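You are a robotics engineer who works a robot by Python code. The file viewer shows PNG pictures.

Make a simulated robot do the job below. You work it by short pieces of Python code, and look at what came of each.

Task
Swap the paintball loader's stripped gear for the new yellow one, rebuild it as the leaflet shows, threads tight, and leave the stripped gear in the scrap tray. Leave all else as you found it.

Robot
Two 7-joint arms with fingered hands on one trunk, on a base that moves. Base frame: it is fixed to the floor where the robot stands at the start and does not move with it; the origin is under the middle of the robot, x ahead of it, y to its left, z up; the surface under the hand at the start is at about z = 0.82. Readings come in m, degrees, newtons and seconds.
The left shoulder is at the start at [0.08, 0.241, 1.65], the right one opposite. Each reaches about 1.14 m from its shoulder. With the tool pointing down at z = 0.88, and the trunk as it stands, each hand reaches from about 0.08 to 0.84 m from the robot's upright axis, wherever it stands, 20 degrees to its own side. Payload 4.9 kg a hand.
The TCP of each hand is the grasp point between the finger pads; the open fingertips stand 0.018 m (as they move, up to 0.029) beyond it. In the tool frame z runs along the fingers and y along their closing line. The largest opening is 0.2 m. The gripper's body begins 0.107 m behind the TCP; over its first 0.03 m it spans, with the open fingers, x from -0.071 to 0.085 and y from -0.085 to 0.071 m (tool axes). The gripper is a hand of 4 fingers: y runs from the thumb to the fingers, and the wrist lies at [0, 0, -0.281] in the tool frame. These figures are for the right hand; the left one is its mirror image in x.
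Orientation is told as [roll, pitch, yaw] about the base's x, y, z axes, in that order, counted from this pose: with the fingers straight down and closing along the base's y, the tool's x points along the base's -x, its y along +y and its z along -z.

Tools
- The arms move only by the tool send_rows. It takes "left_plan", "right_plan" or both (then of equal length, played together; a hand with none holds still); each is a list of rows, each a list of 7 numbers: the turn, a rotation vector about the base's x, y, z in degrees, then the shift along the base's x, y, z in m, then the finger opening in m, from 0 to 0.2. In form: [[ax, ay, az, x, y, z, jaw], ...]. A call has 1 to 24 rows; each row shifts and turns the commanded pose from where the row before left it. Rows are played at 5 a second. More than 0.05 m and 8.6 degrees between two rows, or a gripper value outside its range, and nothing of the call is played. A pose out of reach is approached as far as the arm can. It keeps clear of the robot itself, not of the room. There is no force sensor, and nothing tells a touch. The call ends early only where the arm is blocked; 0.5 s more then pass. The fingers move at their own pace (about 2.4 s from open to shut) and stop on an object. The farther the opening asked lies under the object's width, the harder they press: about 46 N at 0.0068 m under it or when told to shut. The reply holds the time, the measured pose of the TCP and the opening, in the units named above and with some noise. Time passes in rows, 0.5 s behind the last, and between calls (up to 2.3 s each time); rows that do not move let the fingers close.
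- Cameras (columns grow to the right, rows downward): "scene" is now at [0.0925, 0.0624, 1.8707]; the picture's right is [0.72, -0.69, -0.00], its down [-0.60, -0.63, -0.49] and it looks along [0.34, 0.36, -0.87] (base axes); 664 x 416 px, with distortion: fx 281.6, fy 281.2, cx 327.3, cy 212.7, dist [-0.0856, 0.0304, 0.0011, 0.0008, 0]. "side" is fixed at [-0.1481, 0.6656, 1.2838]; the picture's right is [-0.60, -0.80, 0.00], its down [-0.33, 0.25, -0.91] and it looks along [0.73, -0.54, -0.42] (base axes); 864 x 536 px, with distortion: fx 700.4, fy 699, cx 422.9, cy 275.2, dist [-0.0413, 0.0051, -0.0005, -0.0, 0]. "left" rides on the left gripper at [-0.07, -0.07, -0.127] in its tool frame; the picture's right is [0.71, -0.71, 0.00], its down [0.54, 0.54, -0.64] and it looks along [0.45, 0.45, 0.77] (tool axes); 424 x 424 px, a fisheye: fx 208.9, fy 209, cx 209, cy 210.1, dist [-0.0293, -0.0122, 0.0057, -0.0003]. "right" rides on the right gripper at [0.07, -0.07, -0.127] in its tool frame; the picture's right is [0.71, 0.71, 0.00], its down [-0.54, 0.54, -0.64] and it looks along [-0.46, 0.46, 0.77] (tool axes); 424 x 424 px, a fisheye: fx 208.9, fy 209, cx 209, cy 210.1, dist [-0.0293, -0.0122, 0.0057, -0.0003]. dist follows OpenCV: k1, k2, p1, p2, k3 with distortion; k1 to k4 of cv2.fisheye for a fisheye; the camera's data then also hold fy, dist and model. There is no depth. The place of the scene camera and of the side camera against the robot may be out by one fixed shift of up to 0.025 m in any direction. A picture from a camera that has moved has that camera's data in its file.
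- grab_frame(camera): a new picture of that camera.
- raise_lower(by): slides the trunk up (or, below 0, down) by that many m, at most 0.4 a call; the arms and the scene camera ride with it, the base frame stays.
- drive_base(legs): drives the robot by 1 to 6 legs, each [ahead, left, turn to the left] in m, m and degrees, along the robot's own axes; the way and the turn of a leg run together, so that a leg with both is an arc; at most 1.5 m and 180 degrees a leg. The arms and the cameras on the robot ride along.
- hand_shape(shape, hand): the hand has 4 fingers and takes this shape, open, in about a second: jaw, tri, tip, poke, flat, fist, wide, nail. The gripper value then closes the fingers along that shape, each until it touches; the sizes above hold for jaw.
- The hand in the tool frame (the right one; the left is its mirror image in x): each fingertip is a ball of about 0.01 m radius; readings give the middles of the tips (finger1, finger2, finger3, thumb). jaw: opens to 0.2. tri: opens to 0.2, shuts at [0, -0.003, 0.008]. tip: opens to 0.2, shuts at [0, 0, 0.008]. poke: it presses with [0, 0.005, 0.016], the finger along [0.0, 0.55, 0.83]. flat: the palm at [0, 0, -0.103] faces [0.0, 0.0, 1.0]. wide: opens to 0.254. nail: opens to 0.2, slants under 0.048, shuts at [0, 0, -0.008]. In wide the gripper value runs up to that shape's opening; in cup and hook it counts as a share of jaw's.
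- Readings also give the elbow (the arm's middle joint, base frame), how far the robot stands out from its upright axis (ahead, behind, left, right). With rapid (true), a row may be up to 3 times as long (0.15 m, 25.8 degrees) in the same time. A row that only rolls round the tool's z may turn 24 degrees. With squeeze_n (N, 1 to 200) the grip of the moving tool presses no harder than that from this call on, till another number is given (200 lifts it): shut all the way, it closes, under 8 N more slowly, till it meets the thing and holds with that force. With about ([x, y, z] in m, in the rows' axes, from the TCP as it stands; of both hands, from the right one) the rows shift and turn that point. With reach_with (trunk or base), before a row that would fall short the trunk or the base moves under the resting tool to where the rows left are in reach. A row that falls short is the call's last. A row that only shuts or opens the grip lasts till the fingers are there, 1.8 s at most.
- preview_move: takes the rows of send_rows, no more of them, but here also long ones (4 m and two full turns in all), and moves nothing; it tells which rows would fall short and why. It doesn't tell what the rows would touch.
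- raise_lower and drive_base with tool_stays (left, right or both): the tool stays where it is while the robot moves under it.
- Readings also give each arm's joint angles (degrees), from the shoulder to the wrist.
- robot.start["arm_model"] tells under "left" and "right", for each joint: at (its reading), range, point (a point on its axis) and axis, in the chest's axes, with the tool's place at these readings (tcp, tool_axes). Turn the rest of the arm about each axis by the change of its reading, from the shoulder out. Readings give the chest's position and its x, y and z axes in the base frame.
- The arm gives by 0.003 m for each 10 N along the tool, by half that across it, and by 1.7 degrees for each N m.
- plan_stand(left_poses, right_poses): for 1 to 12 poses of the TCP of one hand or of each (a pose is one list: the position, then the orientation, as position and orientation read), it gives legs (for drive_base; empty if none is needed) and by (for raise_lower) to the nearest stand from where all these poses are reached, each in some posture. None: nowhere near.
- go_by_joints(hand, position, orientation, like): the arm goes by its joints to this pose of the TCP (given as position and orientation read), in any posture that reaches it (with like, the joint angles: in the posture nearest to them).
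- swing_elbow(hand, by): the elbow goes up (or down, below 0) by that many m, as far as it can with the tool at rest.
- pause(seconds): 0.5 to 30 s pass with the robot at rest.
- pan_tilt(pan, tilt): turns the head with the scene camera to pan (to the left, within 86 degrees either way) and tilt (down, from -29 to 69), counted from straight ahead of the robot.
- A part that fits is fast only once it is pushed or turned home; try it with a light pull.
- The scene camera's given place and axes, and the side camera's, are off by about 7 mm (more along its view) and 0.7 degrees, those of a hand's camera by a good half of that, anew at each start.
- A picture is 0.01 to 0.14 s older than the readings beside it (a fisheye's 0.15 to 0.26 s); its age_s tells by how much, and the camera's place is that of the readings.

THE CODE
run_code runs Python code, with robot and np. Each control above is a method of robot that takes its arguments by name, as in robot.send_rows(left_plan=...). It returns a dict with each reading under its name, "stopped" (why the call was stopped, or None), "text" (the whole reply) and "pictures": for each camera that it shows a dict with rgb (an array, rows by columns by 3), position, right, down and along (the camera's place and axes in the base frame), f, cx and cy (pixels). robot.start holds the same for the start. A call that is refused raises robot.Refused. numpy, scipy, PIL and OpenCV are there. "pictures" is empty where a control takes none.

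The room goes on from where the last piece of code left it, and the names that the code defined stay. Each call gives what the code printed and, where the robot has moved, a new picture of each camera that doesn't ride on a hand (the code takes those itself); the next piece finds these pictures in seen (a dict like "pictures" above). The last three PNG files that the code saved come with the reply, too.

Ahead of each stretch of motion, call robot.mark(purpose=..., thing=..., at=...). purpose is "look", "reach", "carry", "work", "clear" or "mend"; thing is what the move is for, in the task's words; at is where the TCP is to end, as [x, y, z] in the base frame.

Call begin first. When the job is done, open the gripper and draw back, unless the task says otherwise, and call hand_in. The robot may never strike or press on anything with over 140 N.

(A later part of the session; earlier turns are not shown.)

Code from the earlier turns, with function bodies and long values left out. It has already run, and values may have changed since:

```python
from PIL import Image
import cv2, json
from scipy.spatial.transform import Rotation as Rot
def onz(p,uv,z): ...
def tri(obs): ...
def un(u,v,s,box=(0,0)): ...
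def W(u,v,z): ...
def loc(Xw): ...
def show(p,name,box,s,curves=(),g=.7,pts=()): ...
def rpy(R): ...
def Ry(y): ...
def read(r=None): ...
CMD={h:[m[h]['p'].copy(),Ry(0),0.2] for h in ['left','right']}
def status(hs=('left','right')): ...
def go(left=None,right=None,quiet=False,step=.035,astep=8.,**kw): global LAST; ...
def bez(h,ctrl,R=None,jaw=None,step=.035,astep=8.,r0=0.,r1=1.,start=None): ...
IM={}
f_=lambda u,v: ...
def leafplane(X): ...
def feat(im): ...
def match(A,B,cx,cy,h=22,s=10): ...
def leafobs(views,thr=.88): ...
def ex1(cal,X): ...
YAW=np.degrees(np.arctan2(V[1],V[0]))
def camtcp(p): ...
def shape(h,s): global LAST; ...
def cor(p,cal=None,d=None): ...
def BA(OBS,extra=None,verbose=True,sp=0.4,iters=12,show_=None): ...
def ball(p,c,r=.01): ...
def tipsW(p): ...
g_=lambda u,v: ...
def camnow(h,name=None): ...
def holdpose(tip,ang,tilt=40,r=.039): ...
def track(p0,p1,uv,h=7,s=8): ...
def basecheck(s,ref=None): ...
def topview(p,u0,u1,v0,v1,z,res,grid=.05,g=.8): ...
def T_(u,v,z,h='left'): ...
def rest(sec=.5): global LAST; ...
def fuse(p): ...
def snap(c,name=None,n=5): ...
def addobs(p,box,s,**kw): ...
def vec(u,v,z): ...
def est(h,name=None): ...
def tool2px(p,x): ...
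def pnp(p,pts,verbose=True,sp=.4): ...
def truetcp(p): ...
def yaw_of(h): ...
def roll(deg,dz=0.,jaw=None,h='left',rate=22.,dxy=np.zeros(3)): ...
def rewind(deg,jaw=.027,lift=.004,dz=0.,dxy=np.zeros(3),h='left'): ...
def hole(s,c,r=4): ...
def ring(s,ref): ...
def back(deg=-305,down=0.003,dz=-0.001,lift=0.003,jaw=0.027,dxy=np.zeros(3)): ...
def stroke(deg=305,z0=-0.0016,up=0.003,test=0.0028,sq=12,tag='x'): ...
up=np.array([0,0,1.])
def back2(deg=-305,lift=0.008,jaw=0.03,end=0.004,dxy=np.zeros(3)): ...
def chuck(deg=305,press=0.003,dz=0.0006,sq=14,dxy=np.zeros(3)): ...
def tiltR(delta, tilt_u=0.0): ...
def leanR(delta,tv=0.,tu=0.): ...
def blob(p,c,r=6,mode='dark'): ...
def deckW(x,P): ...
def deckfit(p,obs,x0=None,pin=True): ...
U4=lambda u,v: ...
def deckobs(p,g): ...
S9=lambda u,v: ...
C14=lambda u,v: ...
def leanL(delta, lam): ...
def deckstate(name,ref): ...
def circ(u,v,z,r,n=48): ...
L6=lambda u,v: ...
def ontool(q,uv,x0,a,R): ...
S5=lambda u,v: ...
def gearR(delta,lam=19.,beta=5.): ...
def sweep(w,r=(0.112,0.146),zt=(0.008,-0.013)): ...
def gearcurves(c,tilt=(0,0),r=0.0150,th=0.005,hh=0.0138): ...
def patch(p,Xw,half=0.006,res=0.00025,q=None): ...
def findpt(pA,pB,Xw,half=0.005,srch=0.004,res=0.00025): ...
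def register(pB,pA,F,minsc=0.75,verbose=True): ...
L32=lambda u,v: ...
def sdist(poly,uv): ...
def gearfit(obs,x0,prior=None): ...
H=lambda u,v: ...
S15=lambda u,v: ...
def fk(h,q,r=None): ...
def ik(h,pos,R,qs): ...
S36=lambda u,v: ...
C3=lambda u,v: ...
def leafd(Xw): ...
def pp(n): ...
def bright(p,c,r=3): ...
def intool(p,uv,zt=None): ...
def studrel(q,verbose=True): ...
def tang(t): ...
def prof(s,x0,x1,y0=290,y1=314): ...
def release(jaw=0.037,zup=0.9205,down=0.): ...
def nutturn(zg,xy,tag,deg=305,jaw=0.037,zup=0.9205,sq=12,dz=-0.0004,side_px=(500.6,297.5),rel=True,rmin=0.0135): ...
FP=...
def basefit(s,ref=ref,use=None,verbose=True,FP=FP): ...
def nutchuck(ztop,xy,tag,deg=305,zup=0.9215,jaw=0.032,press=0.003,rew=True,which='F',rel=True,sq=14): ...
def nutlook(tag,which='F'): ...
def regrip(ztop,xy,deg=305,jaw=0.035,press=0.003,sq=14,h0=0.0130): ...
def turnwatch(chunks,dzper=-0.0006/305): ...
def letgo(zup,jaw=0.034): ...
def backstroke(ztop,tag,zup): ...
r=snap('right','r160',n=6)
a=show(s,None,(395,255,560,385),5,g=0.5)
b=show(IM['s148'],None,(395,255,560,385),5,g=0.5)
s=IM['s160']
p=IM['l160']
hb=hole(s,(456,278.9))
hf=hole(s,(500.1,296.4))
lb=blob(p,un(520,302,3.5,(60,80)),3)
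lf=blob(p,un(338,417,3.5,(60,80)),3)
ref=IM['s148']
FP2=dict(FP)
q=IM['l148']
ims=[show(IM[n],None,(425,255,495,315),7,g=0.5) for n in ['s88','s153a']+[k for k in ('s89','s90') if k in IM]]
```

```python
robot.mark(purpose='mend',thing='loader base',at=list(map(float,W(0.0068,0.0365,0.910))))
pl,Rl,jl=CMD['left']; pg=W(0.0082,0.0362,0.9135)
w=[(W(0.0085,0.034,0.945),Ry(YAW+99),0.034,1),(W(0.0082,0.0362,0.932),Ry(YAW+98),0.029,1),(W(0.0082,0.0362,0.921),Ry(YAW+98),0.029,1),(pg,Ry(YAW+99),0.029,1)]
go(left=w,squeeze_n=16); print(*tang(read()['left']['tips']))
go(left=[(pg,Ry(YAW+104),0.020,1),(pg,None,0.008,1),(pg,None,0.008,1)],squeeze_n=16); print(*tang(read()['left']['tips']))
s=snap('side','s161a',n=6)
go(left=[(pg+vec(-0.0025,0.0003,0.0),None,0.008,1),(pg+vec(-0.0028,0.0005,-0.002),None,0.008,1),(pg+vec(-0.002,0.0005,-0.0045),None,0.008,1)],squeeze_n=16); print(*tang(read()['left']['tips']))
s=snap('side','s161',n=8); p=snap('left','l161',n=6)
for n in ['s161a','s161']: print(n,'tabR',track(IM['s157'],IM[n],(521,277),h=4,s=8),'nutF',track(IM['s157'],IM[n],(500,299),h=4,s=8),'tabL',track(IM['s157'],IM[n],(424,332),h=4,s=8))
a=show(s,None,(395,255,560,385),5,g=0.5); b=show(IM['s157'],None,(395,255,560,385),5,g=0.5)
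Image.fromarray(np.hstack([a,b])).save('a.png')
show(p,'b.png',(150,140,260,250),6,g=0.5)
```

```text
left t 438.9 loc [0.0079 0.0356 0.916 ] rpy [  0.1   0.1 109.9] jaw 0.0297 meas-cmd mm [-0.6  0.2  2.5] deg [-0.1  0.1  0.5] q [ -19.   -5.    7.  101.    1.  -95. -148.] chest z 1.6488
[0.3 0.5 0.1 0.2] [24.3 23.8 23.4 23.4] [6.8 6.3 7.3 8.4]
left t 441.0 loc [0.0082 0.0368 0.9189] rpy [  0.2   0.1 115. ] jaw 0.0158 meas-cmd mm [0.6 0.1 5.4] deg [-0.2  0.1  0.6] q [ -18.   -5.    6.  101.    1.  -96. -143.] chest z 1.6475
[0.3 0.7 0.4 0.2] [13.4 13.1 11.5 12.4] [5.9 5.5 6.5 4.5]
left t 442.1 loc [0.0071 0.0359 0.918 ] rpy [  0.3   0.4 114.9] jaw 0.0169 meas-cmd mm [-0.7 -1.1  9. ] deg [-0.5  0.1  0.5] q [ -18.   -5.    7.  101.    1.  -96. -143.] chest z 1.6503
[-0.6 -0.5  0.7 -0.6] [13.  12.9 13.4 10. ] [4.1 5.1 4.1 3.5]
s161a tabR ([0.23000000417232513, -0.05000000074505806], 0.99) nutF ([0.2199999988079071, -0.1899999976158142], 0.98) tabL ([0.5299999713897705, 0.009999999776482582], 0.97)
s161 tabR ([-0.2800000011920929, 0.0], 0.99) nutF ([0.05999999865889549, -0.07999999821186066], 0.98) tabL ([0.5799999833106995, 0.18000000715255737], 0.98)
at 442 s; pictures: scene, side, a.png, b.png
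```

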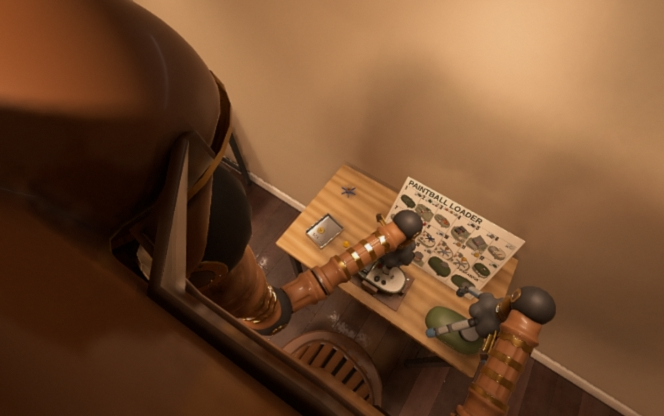

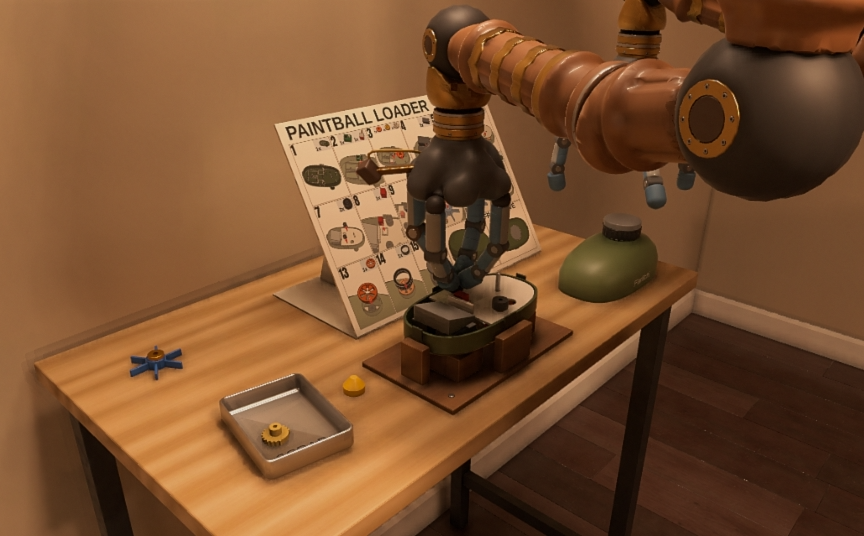

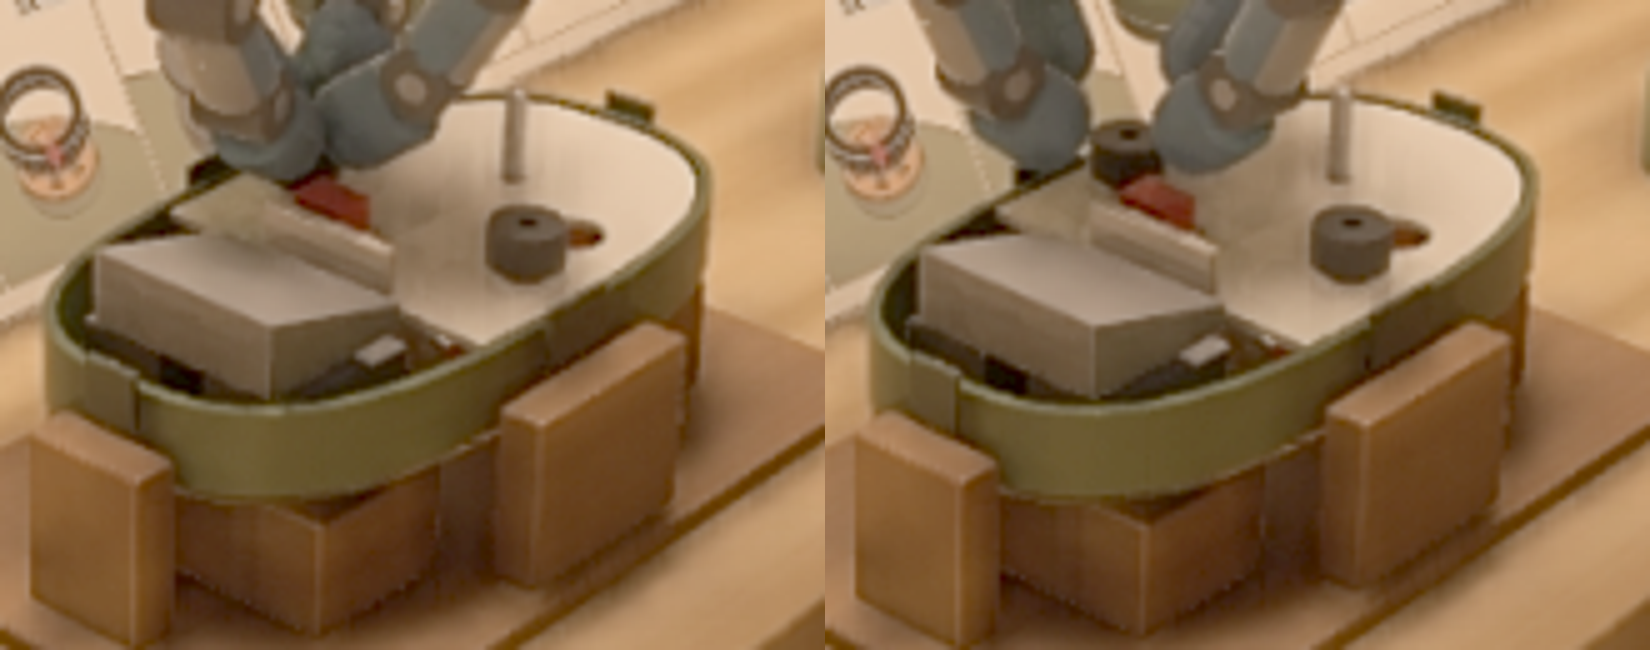

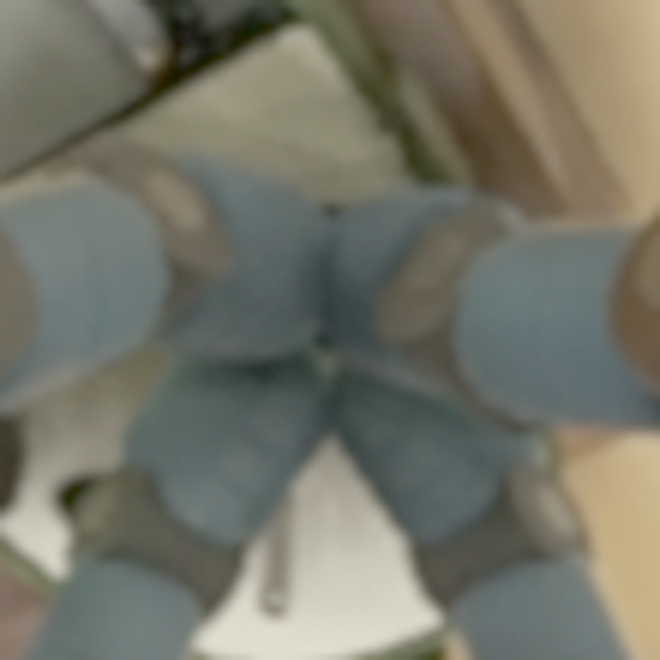

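```python
robot.mark(purpose='reach',thing='back thumb nut',at=list(map(float,W(0.008,0.0365,0.8975))))
pl,Rl,jl=CMD['left']
go(left=[(pl+up*0.007,Rl,0.034,1),(pl+up*0.012,Rl,0.04,1),(pl+up*0.025,Ry(YAW+109),0.05,1),(W(0.008,0.033,0.948),Ry(YAW+115),0.06,1),(W(0.008,0.033,0.957),Ry(YAW+120),0.06,1)],squeeze_n=16)
s=snap('side','s162a',n=6); basefit(s)
shape('left','nail'); CMD['left'][2]=0.2
w=bez('left',[W(0.008,0.0355,0.945),W(0.008,0.0362,0.9215)],leanL(120,11),jaw=0.038)
w=[(a[0],a[1],0.038,1) for a in w]
sweep(w+[(W(0.008,0.0362,0.8975),leanL(120,11)),(W(0.008,0.0362,0.8975),leanL(100,11)),(W(0.008,0.0362,0.8975),leanL(84,11))])
w=[(CMD['left'][0],CMD['left'][1],0.038,1)]+w
go(left=w,squeeze_n=40)
s,p=nutlook('162','B'); print(read()['left']['tips'].round(4).tolist())
show(p,'a.png',(130,120,290,280),5,g=0.5,curves=[circ(0.008,0.0365,0.902,0.01)])
show(s,'b.png',(380,215,580,385),5,g=0.5)
```

```text
left t 443.6 loc [0.0076 0.034  0.9591] rpy [  0.1   0.2 131. ] jaw 0.0610 meas-cmd mm [1.  0.6 2.1] deg [-0.2 -0.1  0.6] q [ -18.   -6.    5.  107.    1. -101. -127.] chest z 1.6501
base d [-1.2  0.3] 1.06 {'rampFL': [-1.5, 0.3], 'rampBL': [-0.0, -0.2], 'shaftbase': [0.0, -0.2], 'tabL': [0.0, -0.0], 'tabL2': [0.4, -0.0], 'deckBL': [-0.0, 0.1]}
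[[-0.1427 -0.0004 -0.0098]
 [ 0.0004  0.1096  0.0096]
 [ 0.1425 -0.0003 -0.0091]
 [-0.0006 -0.1094  0.0091]] 0.1944
[0.008 0.035 0.939] [[0.104, 0.091, 0.921], [-0.089, -0.021, 0.942]]
[0.008 0.036 0.922] [[0.102, 0.09, 0.892], [-0.089, -0.02, 0.935]]
[0.008 0.036 0.898] [[0.102, 0.09, 0.868], [-0.089, -0.02, 0.911]]
[0.008 0.036 0.898] [[0.115, 0.055, 0.868], [-0.102, 0.017, 0.911]]
[0.008 0.036 0.898] [[0.116, 0.025, 0.868], [-0.103, 0.048, 0.911]]
left t 448.6 loc [0.0067 0.0374 0.9243] rpy [  0.2 -10.9 131.1] jaw 0.0375 meas-cmd mm [0.9 1.5 2.8] deg [-0.2  0.1  0.7] q [ -19.    0.    4.   96.   -6. -104. -125.] chest z 1.6502
hole [455.12 281.58] err [ 0.14 -0.09] height mm 0.13 pred [454.98 281.67]
[[-0.145, 0.0003, -0.0118], [-0.0003, 0.0281, -0.0075], [0.1453, 0.0007, -0.0122], [-0.0002, -0.0281, -0.0081]]
at 449 s; pictures: scene, side, a.png, b.png
```

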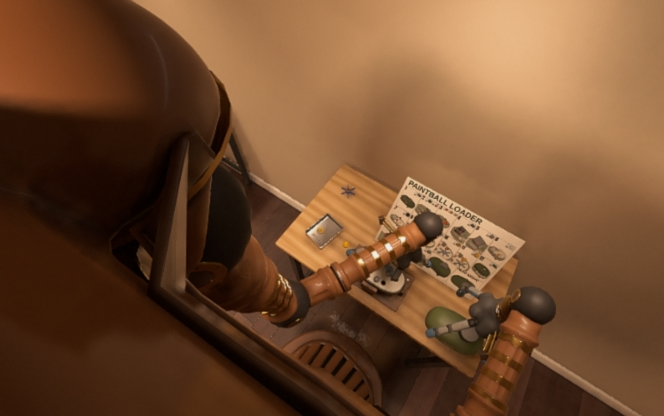

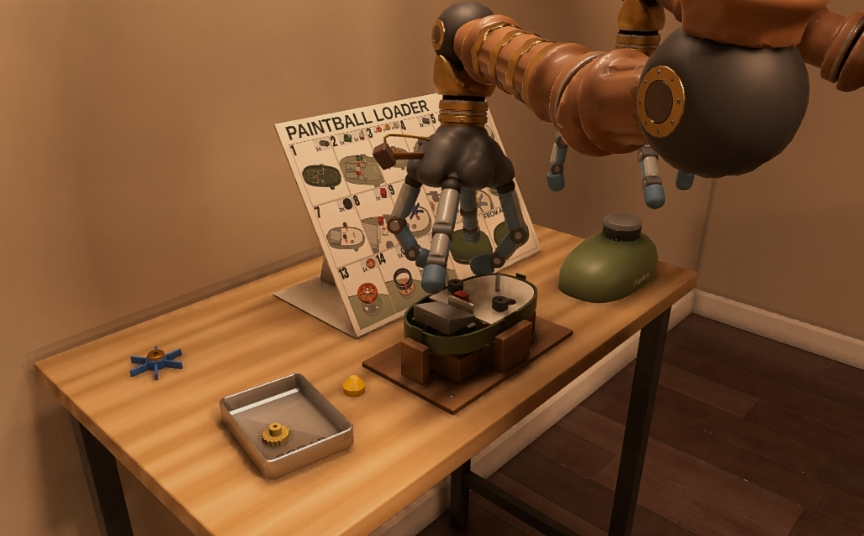

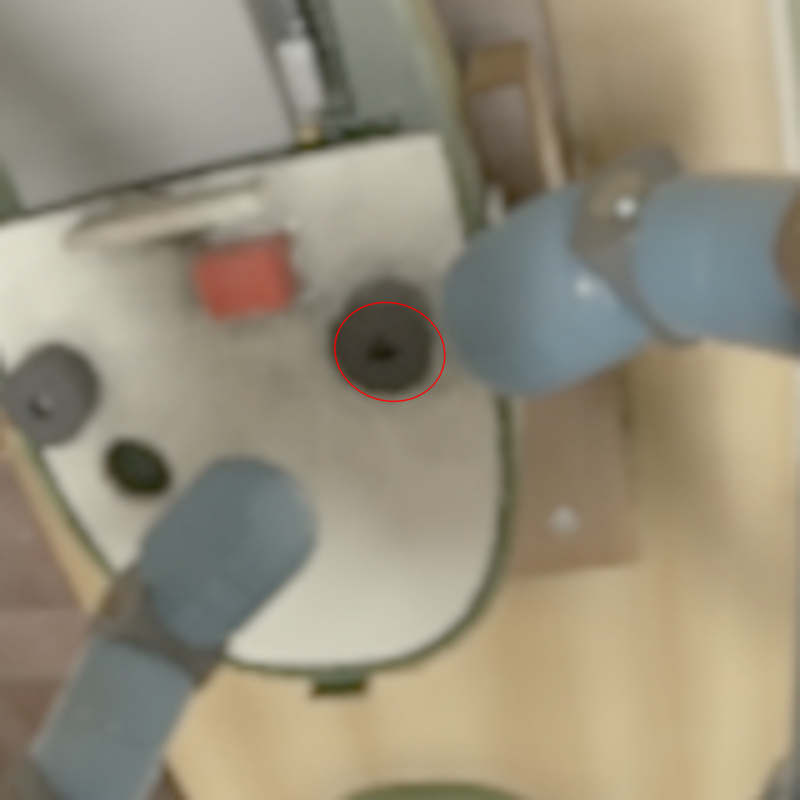

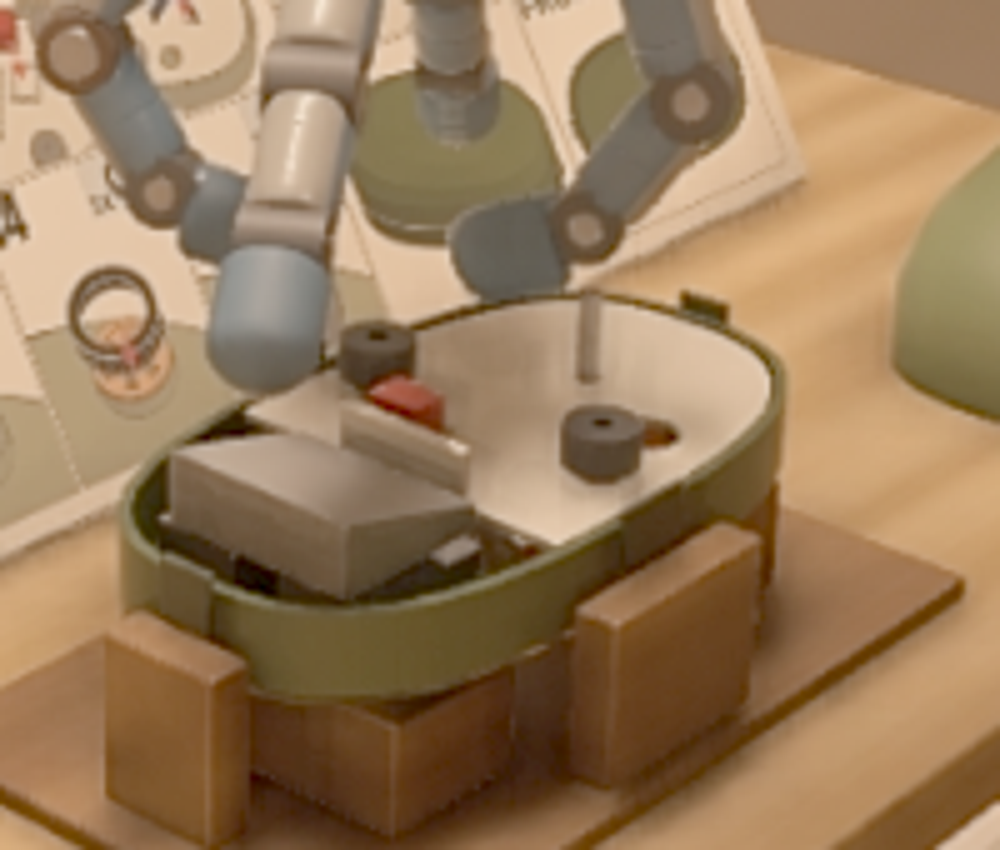

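```python
p=IM['l162']; c=blob(p,un(382,350,5,(130,120)),3); N=loc(onz(cor(p),c,0.9025)); tc=loc(camtcp(p)[0]); print(N,tc)
pl,Rl,jl=CMD['left']; xy=loc(pl)[:2]+(N-tc)[:2]*0.7; print(xy)
pg=W(xy[0],xy[1],0.8950)
go(left=[(pg+up*0.013,Rl,0.036,1),(pg+up*0.004,Rl,0.034,1),(pg,Rl,0.034,1)],squeeze_n=45)
robot.mark(purpose='work',thing='back thumb nut',at=list(map(float,pg)))
go(left=[(pg,Rl,0.004,1),(pg,Rl,0.004,1)],squeeze_n=45); print(read()['left']['tips'].round(4).tolist())
s0_=snap('side','s163a',n=5); p0_=snap('left','l163a',n=5)
go(left=[(pg,leanL(120-8*i,11),0.004,1) for i in range(1,5)],squeeze_n=45); print(read()['left']['tips'].round(4).tolist())
s=snap('side','s163',n=6); p=snap('left','l163',n=6)
for n in ['s163a','s163']: print(n,'tabR',track(IM['s162'],IM[n],(521,277),h=4,s=8),'nutF',track(IM['s162'],IM[n],(500,299),h=4,s=8),'tabL',track(IM['s162'],IM[n],(424,332),h=4,s=8))
ims=[show(IM[n],None,(150,140,270,260),6,g=0.5) for n in ['l163a','l163']]
Image.fromarray(np.hstack(ims)).save('a.png')
ims=[show(IM[n],None,(395,235,560,385),4.5,g=0.5) for n in ['s163a','s163']]
Image.fromarray(np.hstack(ims)).save('b.png')
```

```text
[0.0076 0.0353 0.9025] [0.0074 0.0374 0.9234]
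[0.0081 0.0348]
left t 449.7 loc [0.0084 0.0349 0.8981] rpy [  0.2 -10.8 131.1] jaw 0.0338 meas-cmd mm [ 0.2 -0.3  3.1] deg [-0.3  0.   0.7] q [ -19.    0.    4.   92.   -6. -101. -124.] chest z 1.6497
left t 451.4 loc [0.0089 0.0354 0.8986] rpy [ -0.1 -10.7 131.2] jaw 0.0146 meas-cmd mm [ 0.8 -0.7  3.6] deg [-0.2 -0.3  0.7] q [ -19.    0.    4.   92.   -6. -101. -124.] chest z 1.6497
[[-0.1307, 0.0005, -0.0001], [0.0003, 0.017, -0.0076], [0.1279, 0.0001, 0.0005], [-0.0003, -0.0177, -0.0075]]
left t 452.7 loc [0.0072 0.0344 0.8993] rpy [ -0.2 -10.9  99. ] jaw 0.0139 meas-cmd mm [-0.5  0.8  4.3] deg [-0.1 -0.2  0.5] q [ -20.   -3.    2.   95.  -10.  -97. -153.] chest z 1.6499
[[-0.1158, 0.0001, 0.0076], [0.0069, 0.0154, -0.0097], [0.1159, -0.0001, 0.0067], [0.0002, -0.0169, -0.0078]]
s163a tabR ([0.23999999463558197, 0.05999999865889549], 0.99) nutF ([0.3499999940395355, 0.029999999329447746], 0.98) tabL ([0.1599999964237213, 0.03999999910593033], 0.99)
s163 tabR ([3.25, 0.7599999904632568], 0.98) nutF ([0.6399999856948853, 0.03999999910593033], 0.93) tabL ([-1.6200000047683716, -1.2100000381469727], 0.97)
at 453 s; pictures: scene, side, a.png, b.png
```

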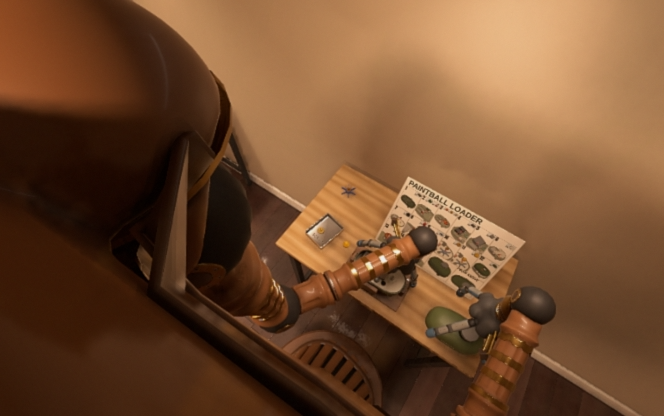

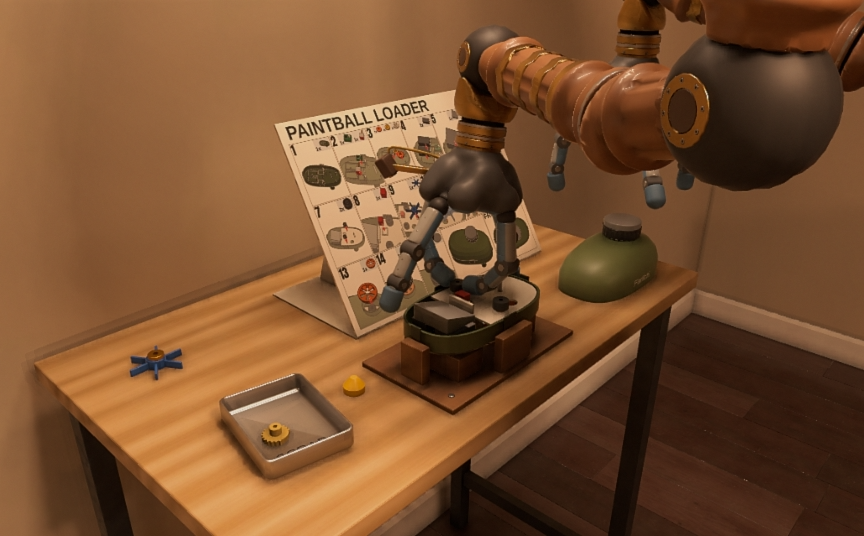

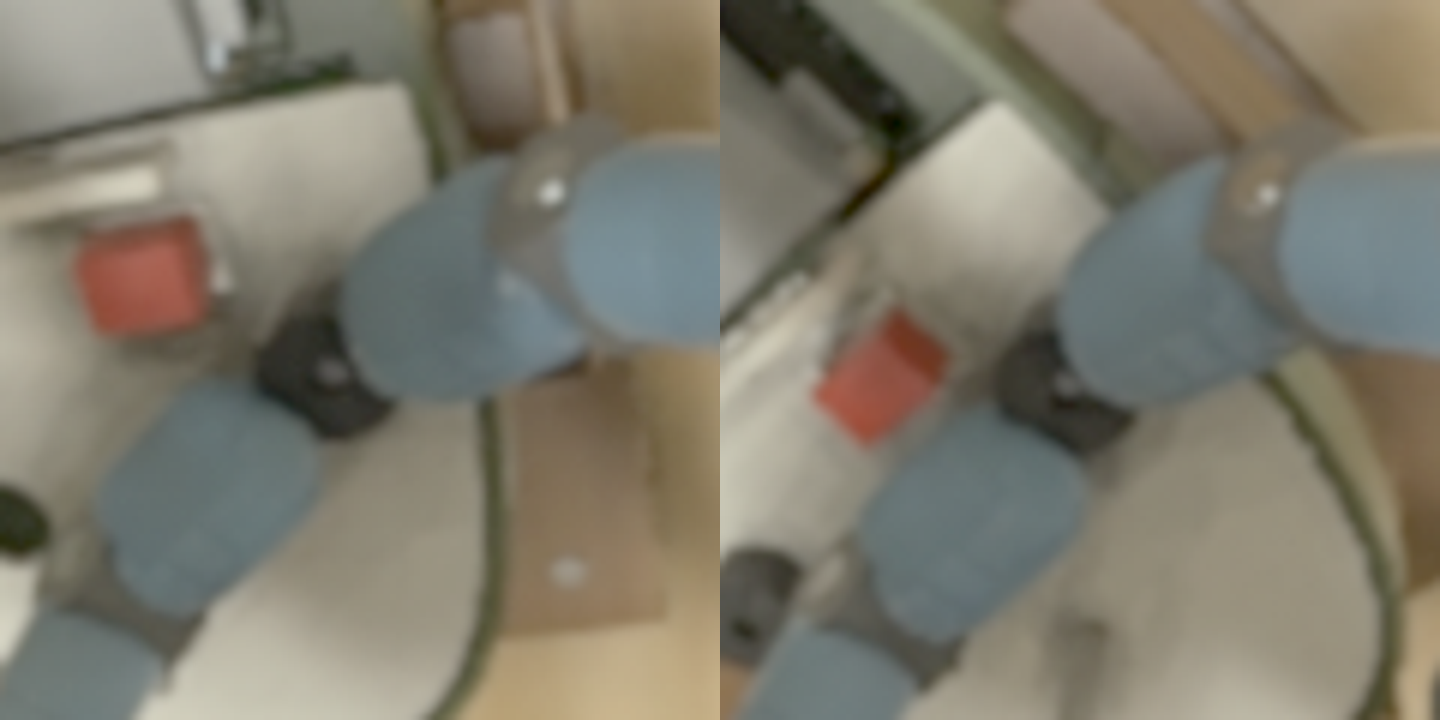

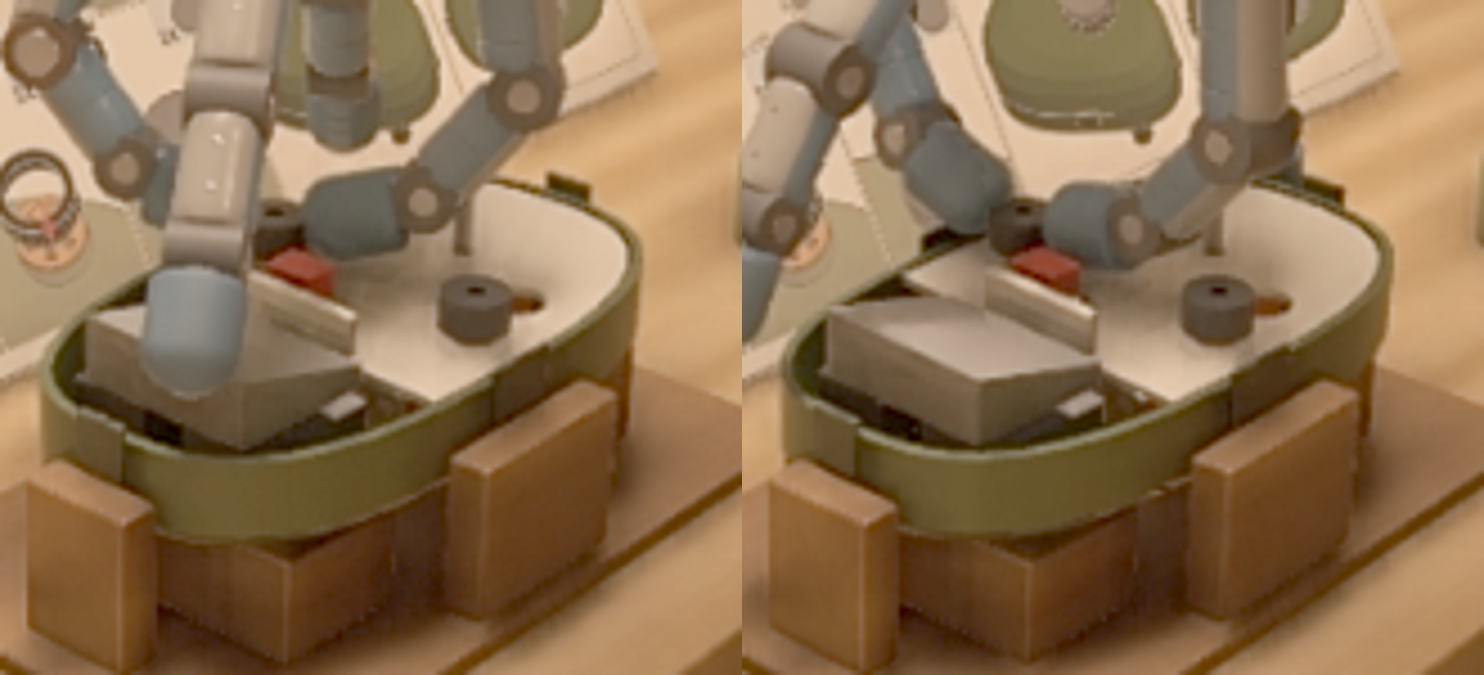

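```python
print('lag',Rot.from_matrix(camtcp(IM['l163'])[1]@IM['l163']['cmd'][1].T).as_rotvec(degrees=True).round(2),Rot.from_matrix(camtcp(IM['l163a'])[1]@IM['l163a']['cmd'][1].T).as_rotvec(degrees=True).round(2))
robot.mark(purpose='reach',thing='front thumb nut',at=list(map(float,W(0.009,-0.036,0.8975))))
pl,Rl,jl=CMD['left']
go(left=[(pl+up*0.002,leanL(94,11),0.022,1),(pl+up*0.003,leanL(100,11),0.034,1),(pl+up*0.003,leanL(100,11),0.036,1)],quiet=True,squeeze_n=45); print(read()['left']['tips'].round(4).tolist())
pl,Rl,jl=CMD['left']; p1=pl+up*0.012
w=[(p1,Rl,0.036,1)]+bez('left',[W(0.008,0.035,0.945),W(0.0085,-0.036,0.95),W(0.0085,-0.0362,0.921)],leanL(126,0),jaw=0.036,step=0.022,start=(p1,Rl,0.036))
sweep(w)
go(left=w)
s,p=nutlook('164','F'); basefit(s); print(read()['left']['tips'].round(4).tolist())
show(p,'a.png',(130,120,290,280),5,g=0.5,curves=[circ(0.0085,-0.0362,0.902,0.01)])
show(s,'b.png',(380,215,580,385),5,g=0.5)
```

```text
lag [-0.06 -0.17  0.64] [-0.2  -0.2   0.76]
[[-0.142, -0.0002, -0.0091], [-0.0001, 0.0283, -0.0078], [0.145, 0.0002, -0.0121], [0.0001, -0.0282, -0.0088]]
[0.008 0.035 0.91 ] [[0.115, 0.054, 0.881], [-0.102, 0.015, 0.924]]
[0.008 0.032 0.921] [[0.114, 0.057, 0.894], [-0.101, 0.007, 0.932]]
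[0.008 0.02  0.933] [[0.113, 0.054, 0.91], [-0.099, -0.014, 0.94]]
[0.008 0.002 0.939] [[0.11, 0.046, 0.92], [-0.095, -0.042, 0.942]]
[ 0.008 -0.017  0.939] [[0.106, 0.036, 0.925], [-0.09, -0.071, 0.937]]
[ 0.008 -0.032  0.931] [[0.102, 0.029, 0.921], [-0.086, -0.093, 0.926]]
[ 0.008 -0.036  0.921] [[0.099, 0.03, 0.913], [-0.082, -0.102, 0.913]]
left t 456.2 loc [ 0.0093 -0.0375  0.9232] rpy [  0.   -0.1 137. ] jaw 0.0366 meas-cmd mm [-1.1 -1.   2.2] deg [0.1 0.1 0.6] q [ -17.  -14.    1.  109.    0.  -96. -117.] chest z 1.649
hole [502.39 301.43] err [1.71 2.17] height mm -2.97 pred [500.68 299.26]
base d [ 0.3 -0.6] -1.24 {'rampFL': [-0.1, 0.0], 'rampBL': [0.1, -0.1], 'tabL': [-0.0, -0.1], 'tabL2': [0.0, -0.1], 'deckBL': [0.1, 0.2], 'ribB': [0.4, 0.5], 'tabB': [-0.2, 0.2], 'rampBR': [-0.4, -0.5]}
[[-0.1448, 0.0004, -0.0123], [-0.0001, 0.0283, -0.0078], [0.1459, -0.0001, -0.0131], [0.0001, -0.0282, -0.0088]]
at 456 s; pictures: scene, side, a.png, b.png
```

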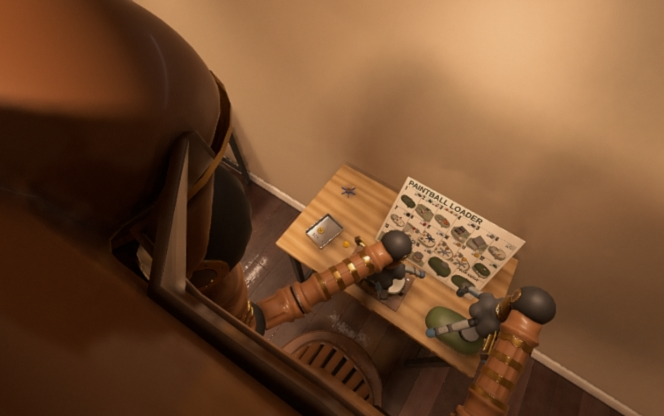

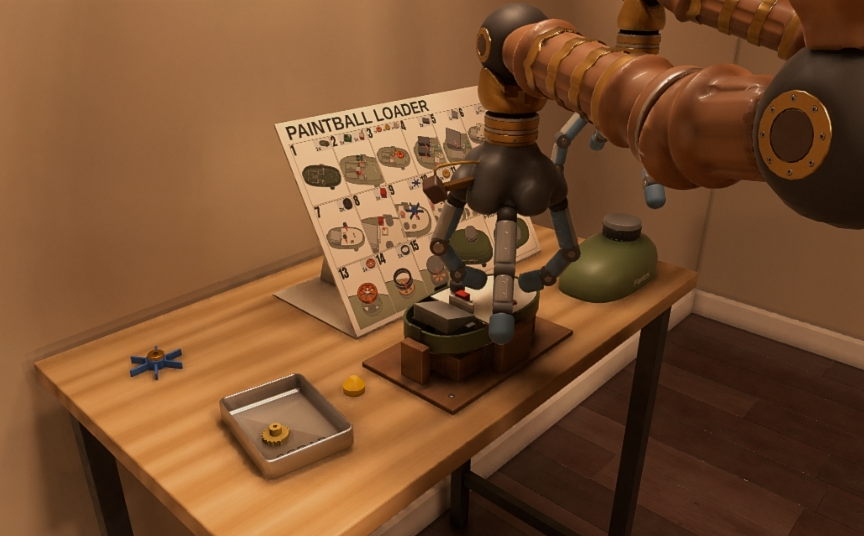

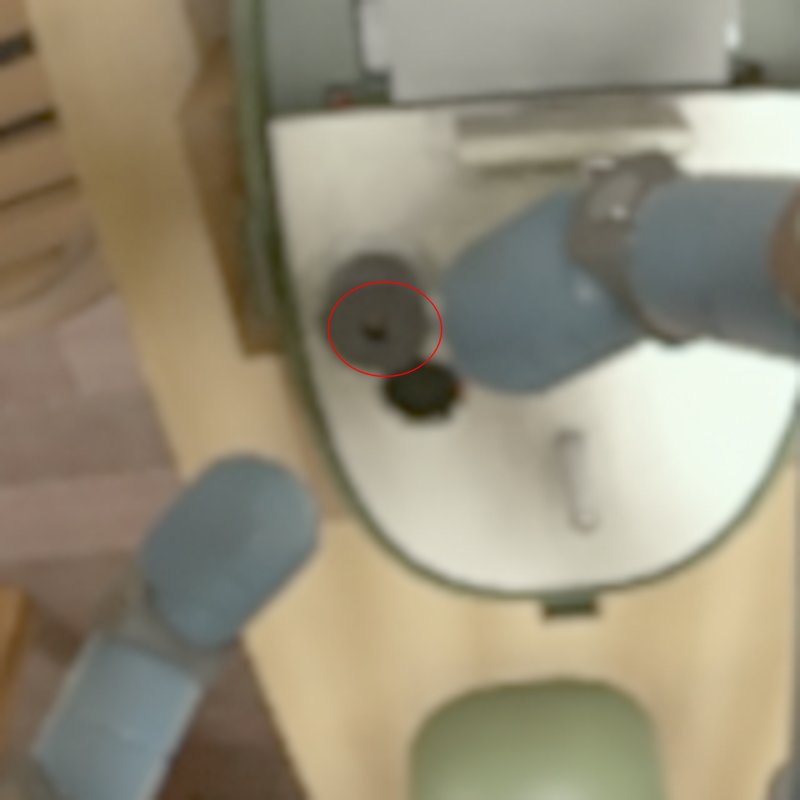

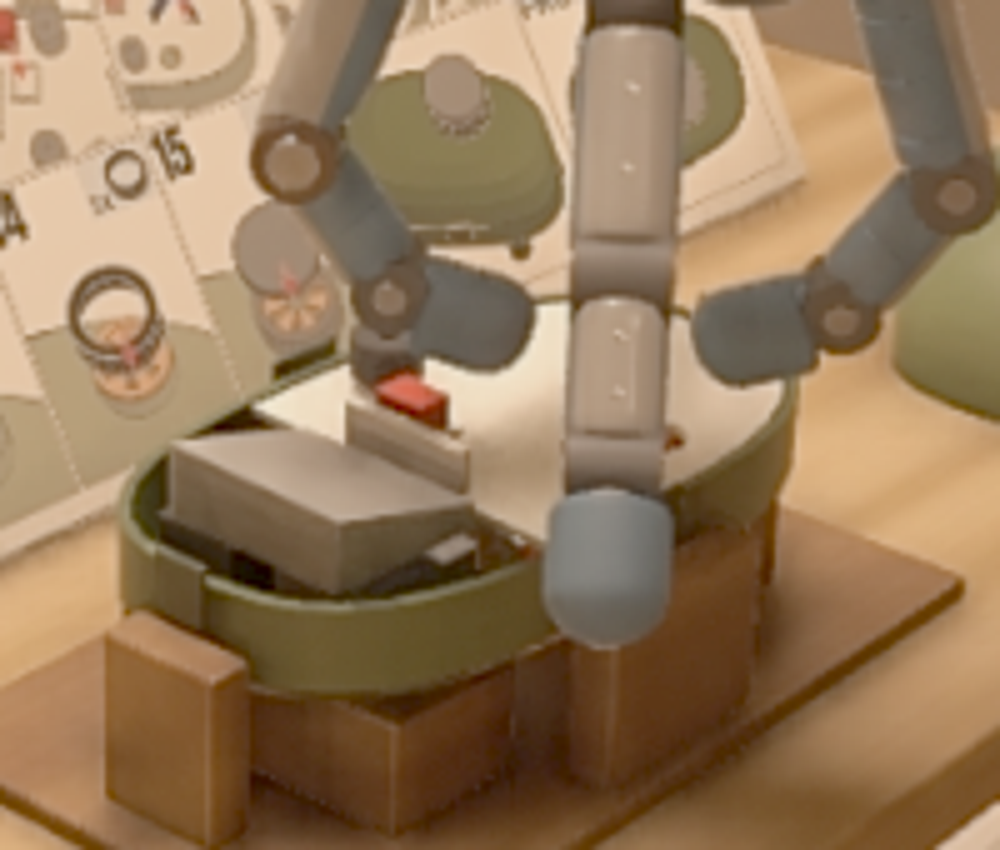

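```python
p=IM['l164']; c=blob(p,un(375,330,5,(130,120)),3); N=loc(onz(cor(p),c,0.9025)); tc=loc(camtcp(p)[0]); print(N,tc)
pl,Rl,jl=CMD['left']; xy=loc(pl)[:2]+(N-tc)[:2]*0.7; print(xy)
pg=W(xy[0],xy[1],0.8958)
go(left=[(pg+up*0.013,Rl,0.036,1),(pg+up*0.004,Rl,0.034,1),(pg,Rl,0.034,1)],squeeze_n=35)
robot.mark(purpose='work',thing='front thumb nut',at=list(map(float,pg)))
go(left=[(pg,Rl,0.004,1)],squeeze_n=35); print(read()['left']['tips'].round(4).tolist())
s0_=snap('side','s165a',n=5); p0_=snap('left','l165a',n=5)
go(left=[(pg,leanL(126-10.5*i,0),0.004,1) for i in range(1,5)],squeeze_n=35); print(read()['left']['tips'].round(4).tolist())
s=snap('side','s165',n=6); p=snap('left','l165',n=8)
for n in ['l165a','l165']: print('lag',Rot.from_matrix(camtcp(IM[n])[1]@IM[n]['cmd'][1].T).as_rotvec(degrees=True).round(2))
for n in ['s165a','s165']: print(n,'tabB',track(IM['s164'],IM[n],(434,289),h=4,s=8),'tabL',track(IM['s164'],IM[n],(424,332),h=4,s=8))
ims=[show(IM[n],None,(150,140,270,260),6,g=0.5) for n in ['l165a','l165']]
Image.fromarray(np.hstack(ims)).save('a.png')
ims=[show(IM[n],None,(395,235,560,385),4.5,g=0.5) for n in ['s165a','s165']]
Image.fromarray(np.hstack(ims)).save('b.png')
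```

```text
[ 0.0086 -0.0379  0.9025] [ 0.01   -0.0378  0.9223]
[ 0.0075 -0.0363]
left t 457.3 loc [ 0.007  -0.0364  0.8988] rpy [  0.   -0.1 136.9] jaw 0.0341 meas-cmd mm [-0.2  0.4  3. ] deg [0.1 0.1 0.5] q [ -17.  -14.    1.  106.    0.  -92. -117.] chest z 1.649
left t 459.0 loc [ 0.007  -0.0364  0.8986] rpy [  0.1  -0.2 136.7] jaw 0.0140 meas-cmd mm [-0.2  0.4  2.8] deg [0.1 0.2 0.3] q [ -17.  -14.    1.  106.    0.  -92. -117.] chest z 1.649
[[-0.1283, 0.0008, 0.0003], [0.0006, 0.0169, -0.0082], [0.1284, 0.0, 0.0], [-0.0004, -0.0162, -0.0092]]
left t 460.2 loc [ 0.0061 -0.0354  0.8989] rpy [ 0.  -0.3 95. ] jaw 0.0140 meas-cmd mm [0.6 1.5 3.1] deg [0.3 0.  0.6] q [ -23.  -14.    6.  106.    1.  -92. -157.] chest z 1.649
[[-0.1226, 0.0002, 0.0037], [0.0041, 0.0177, -0.0078], [0.1158, 0.0002, 0.0061], [0.0014, -0.0161, -0.0074]]
lag [0.07 0.21 0.26]
lag [0.27 0.06 0.59]
s165a tabB ([-2.440000057220459, 1.5], 0.97) tabL ([3.3399999141693115, 1.940000057220459], 0.97)
s165 tabB ([-0.6499999761581421, 0.09000000357627869], 0.85) tabL (None, 0)
at 460 s; pictures: scene, side, a.png, b.png
```

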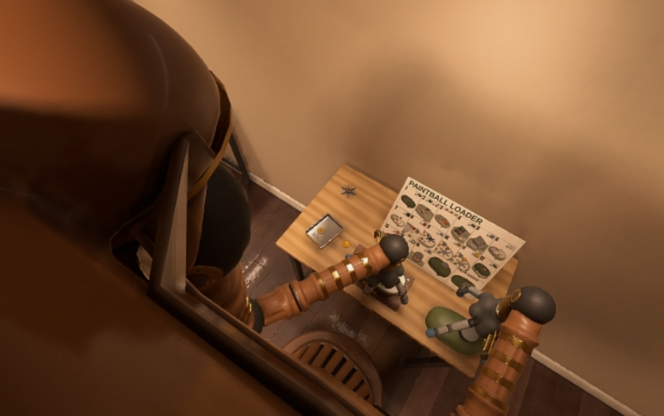

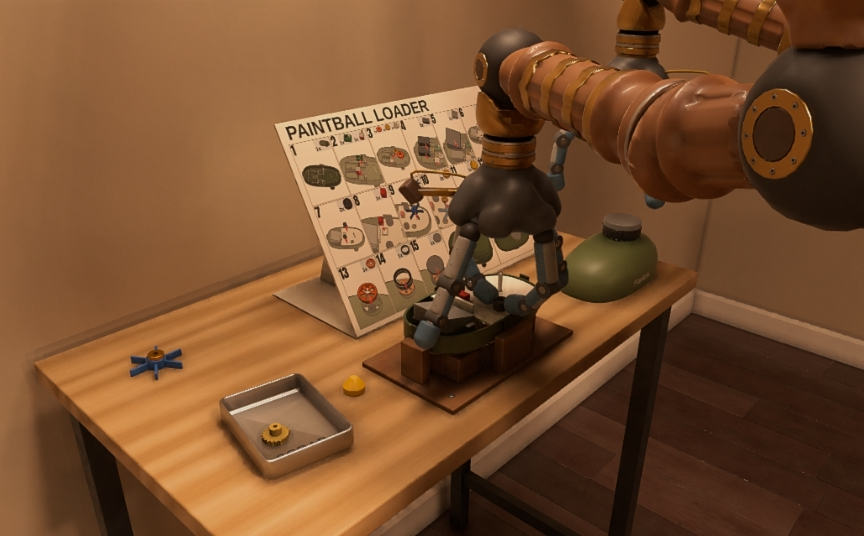

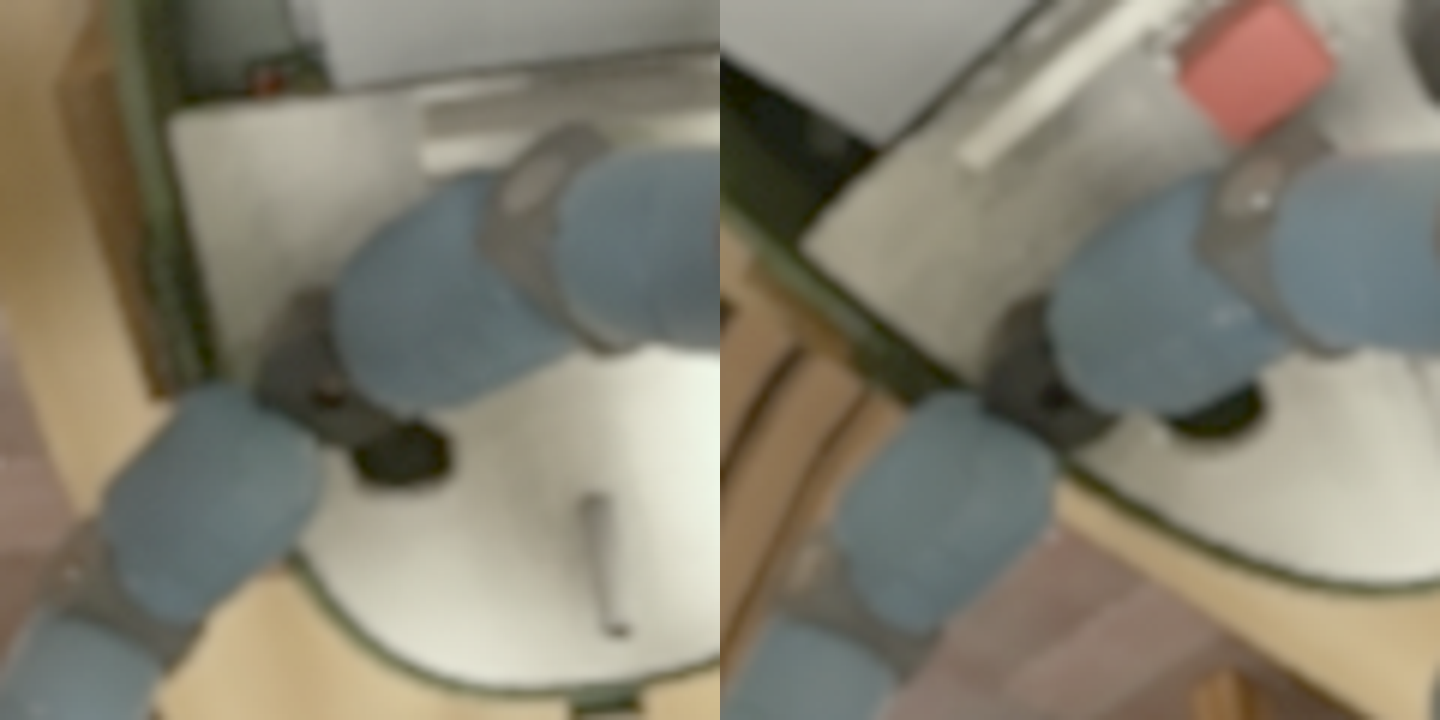

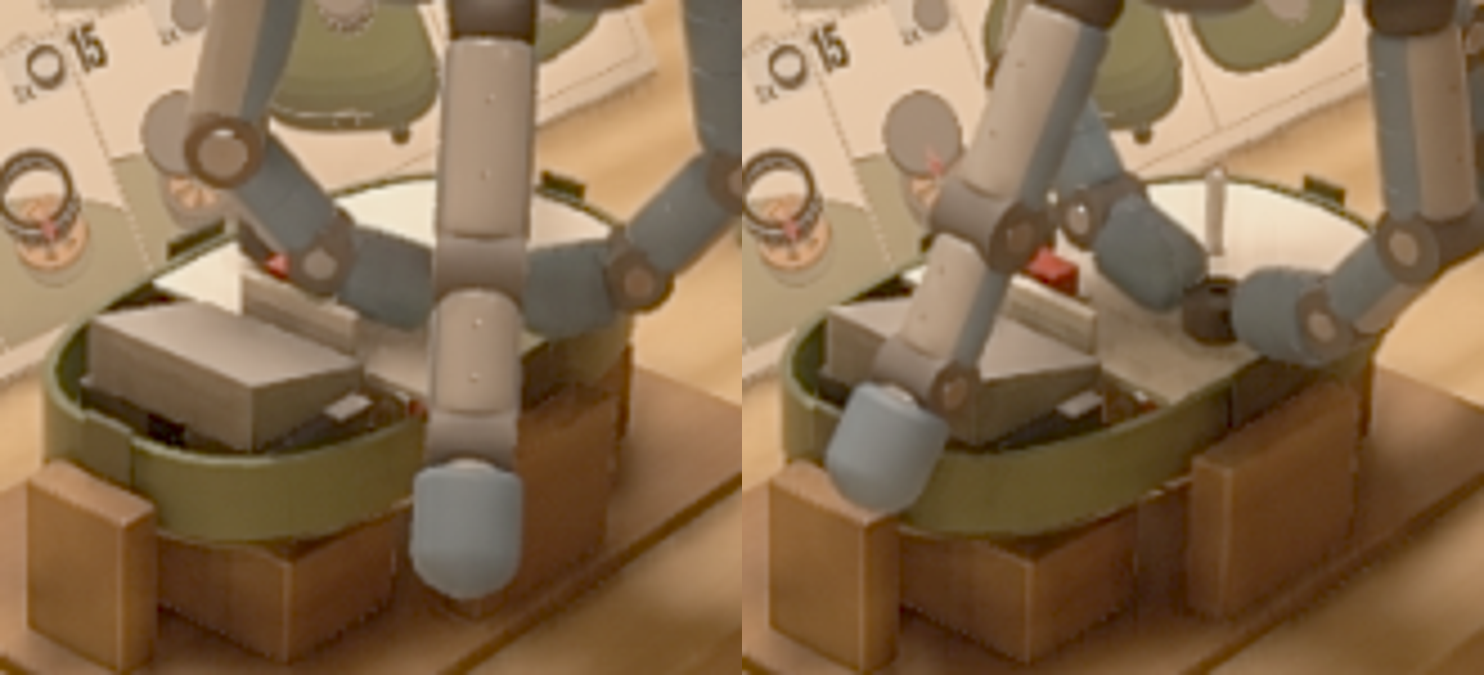

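```python
s=snap('side','s165h',n=24); p=snap('left','l165h',n=24)
def enh(q,box,sc,lo=None,hi=None):
    im=q['rgb'][box[1]:box[3],box[0]:box[2]].astype(np.float32).sum(2)
    lo=np.percentile(im,1) if lo is None else lo; hi=np.percentile(im,45) if hi is None else hi
    im=np.clip((im-lo)/(hi-lo),0,1)*255
    return cv2.resize(im,None,fx=sc,fy=sc,interpolation=cv2.INTER_CUBIC).clip(0,255).astype(np.uint8)
ims=[enh(IM[n],(488,290,514,316),16,5,h) for n,h in [('s165h',90),('s162',160),('s148',150),('s27',220)]]
Image.fromarray(np.hstack(ims)).save('a.png')
ims=[enh(IM['l165h'],(185,180,225,220),14),enh(IM['l165a'],(185,180,225,220),14),enh(IM['l164'],(185,165,225,205),14)]
Image.fromarray(np.hstack(ims)).save('b.png')
print(s['rgb'].dtype)
```

```text
uint8
at 460 s; pictures: a.png, b.png
```

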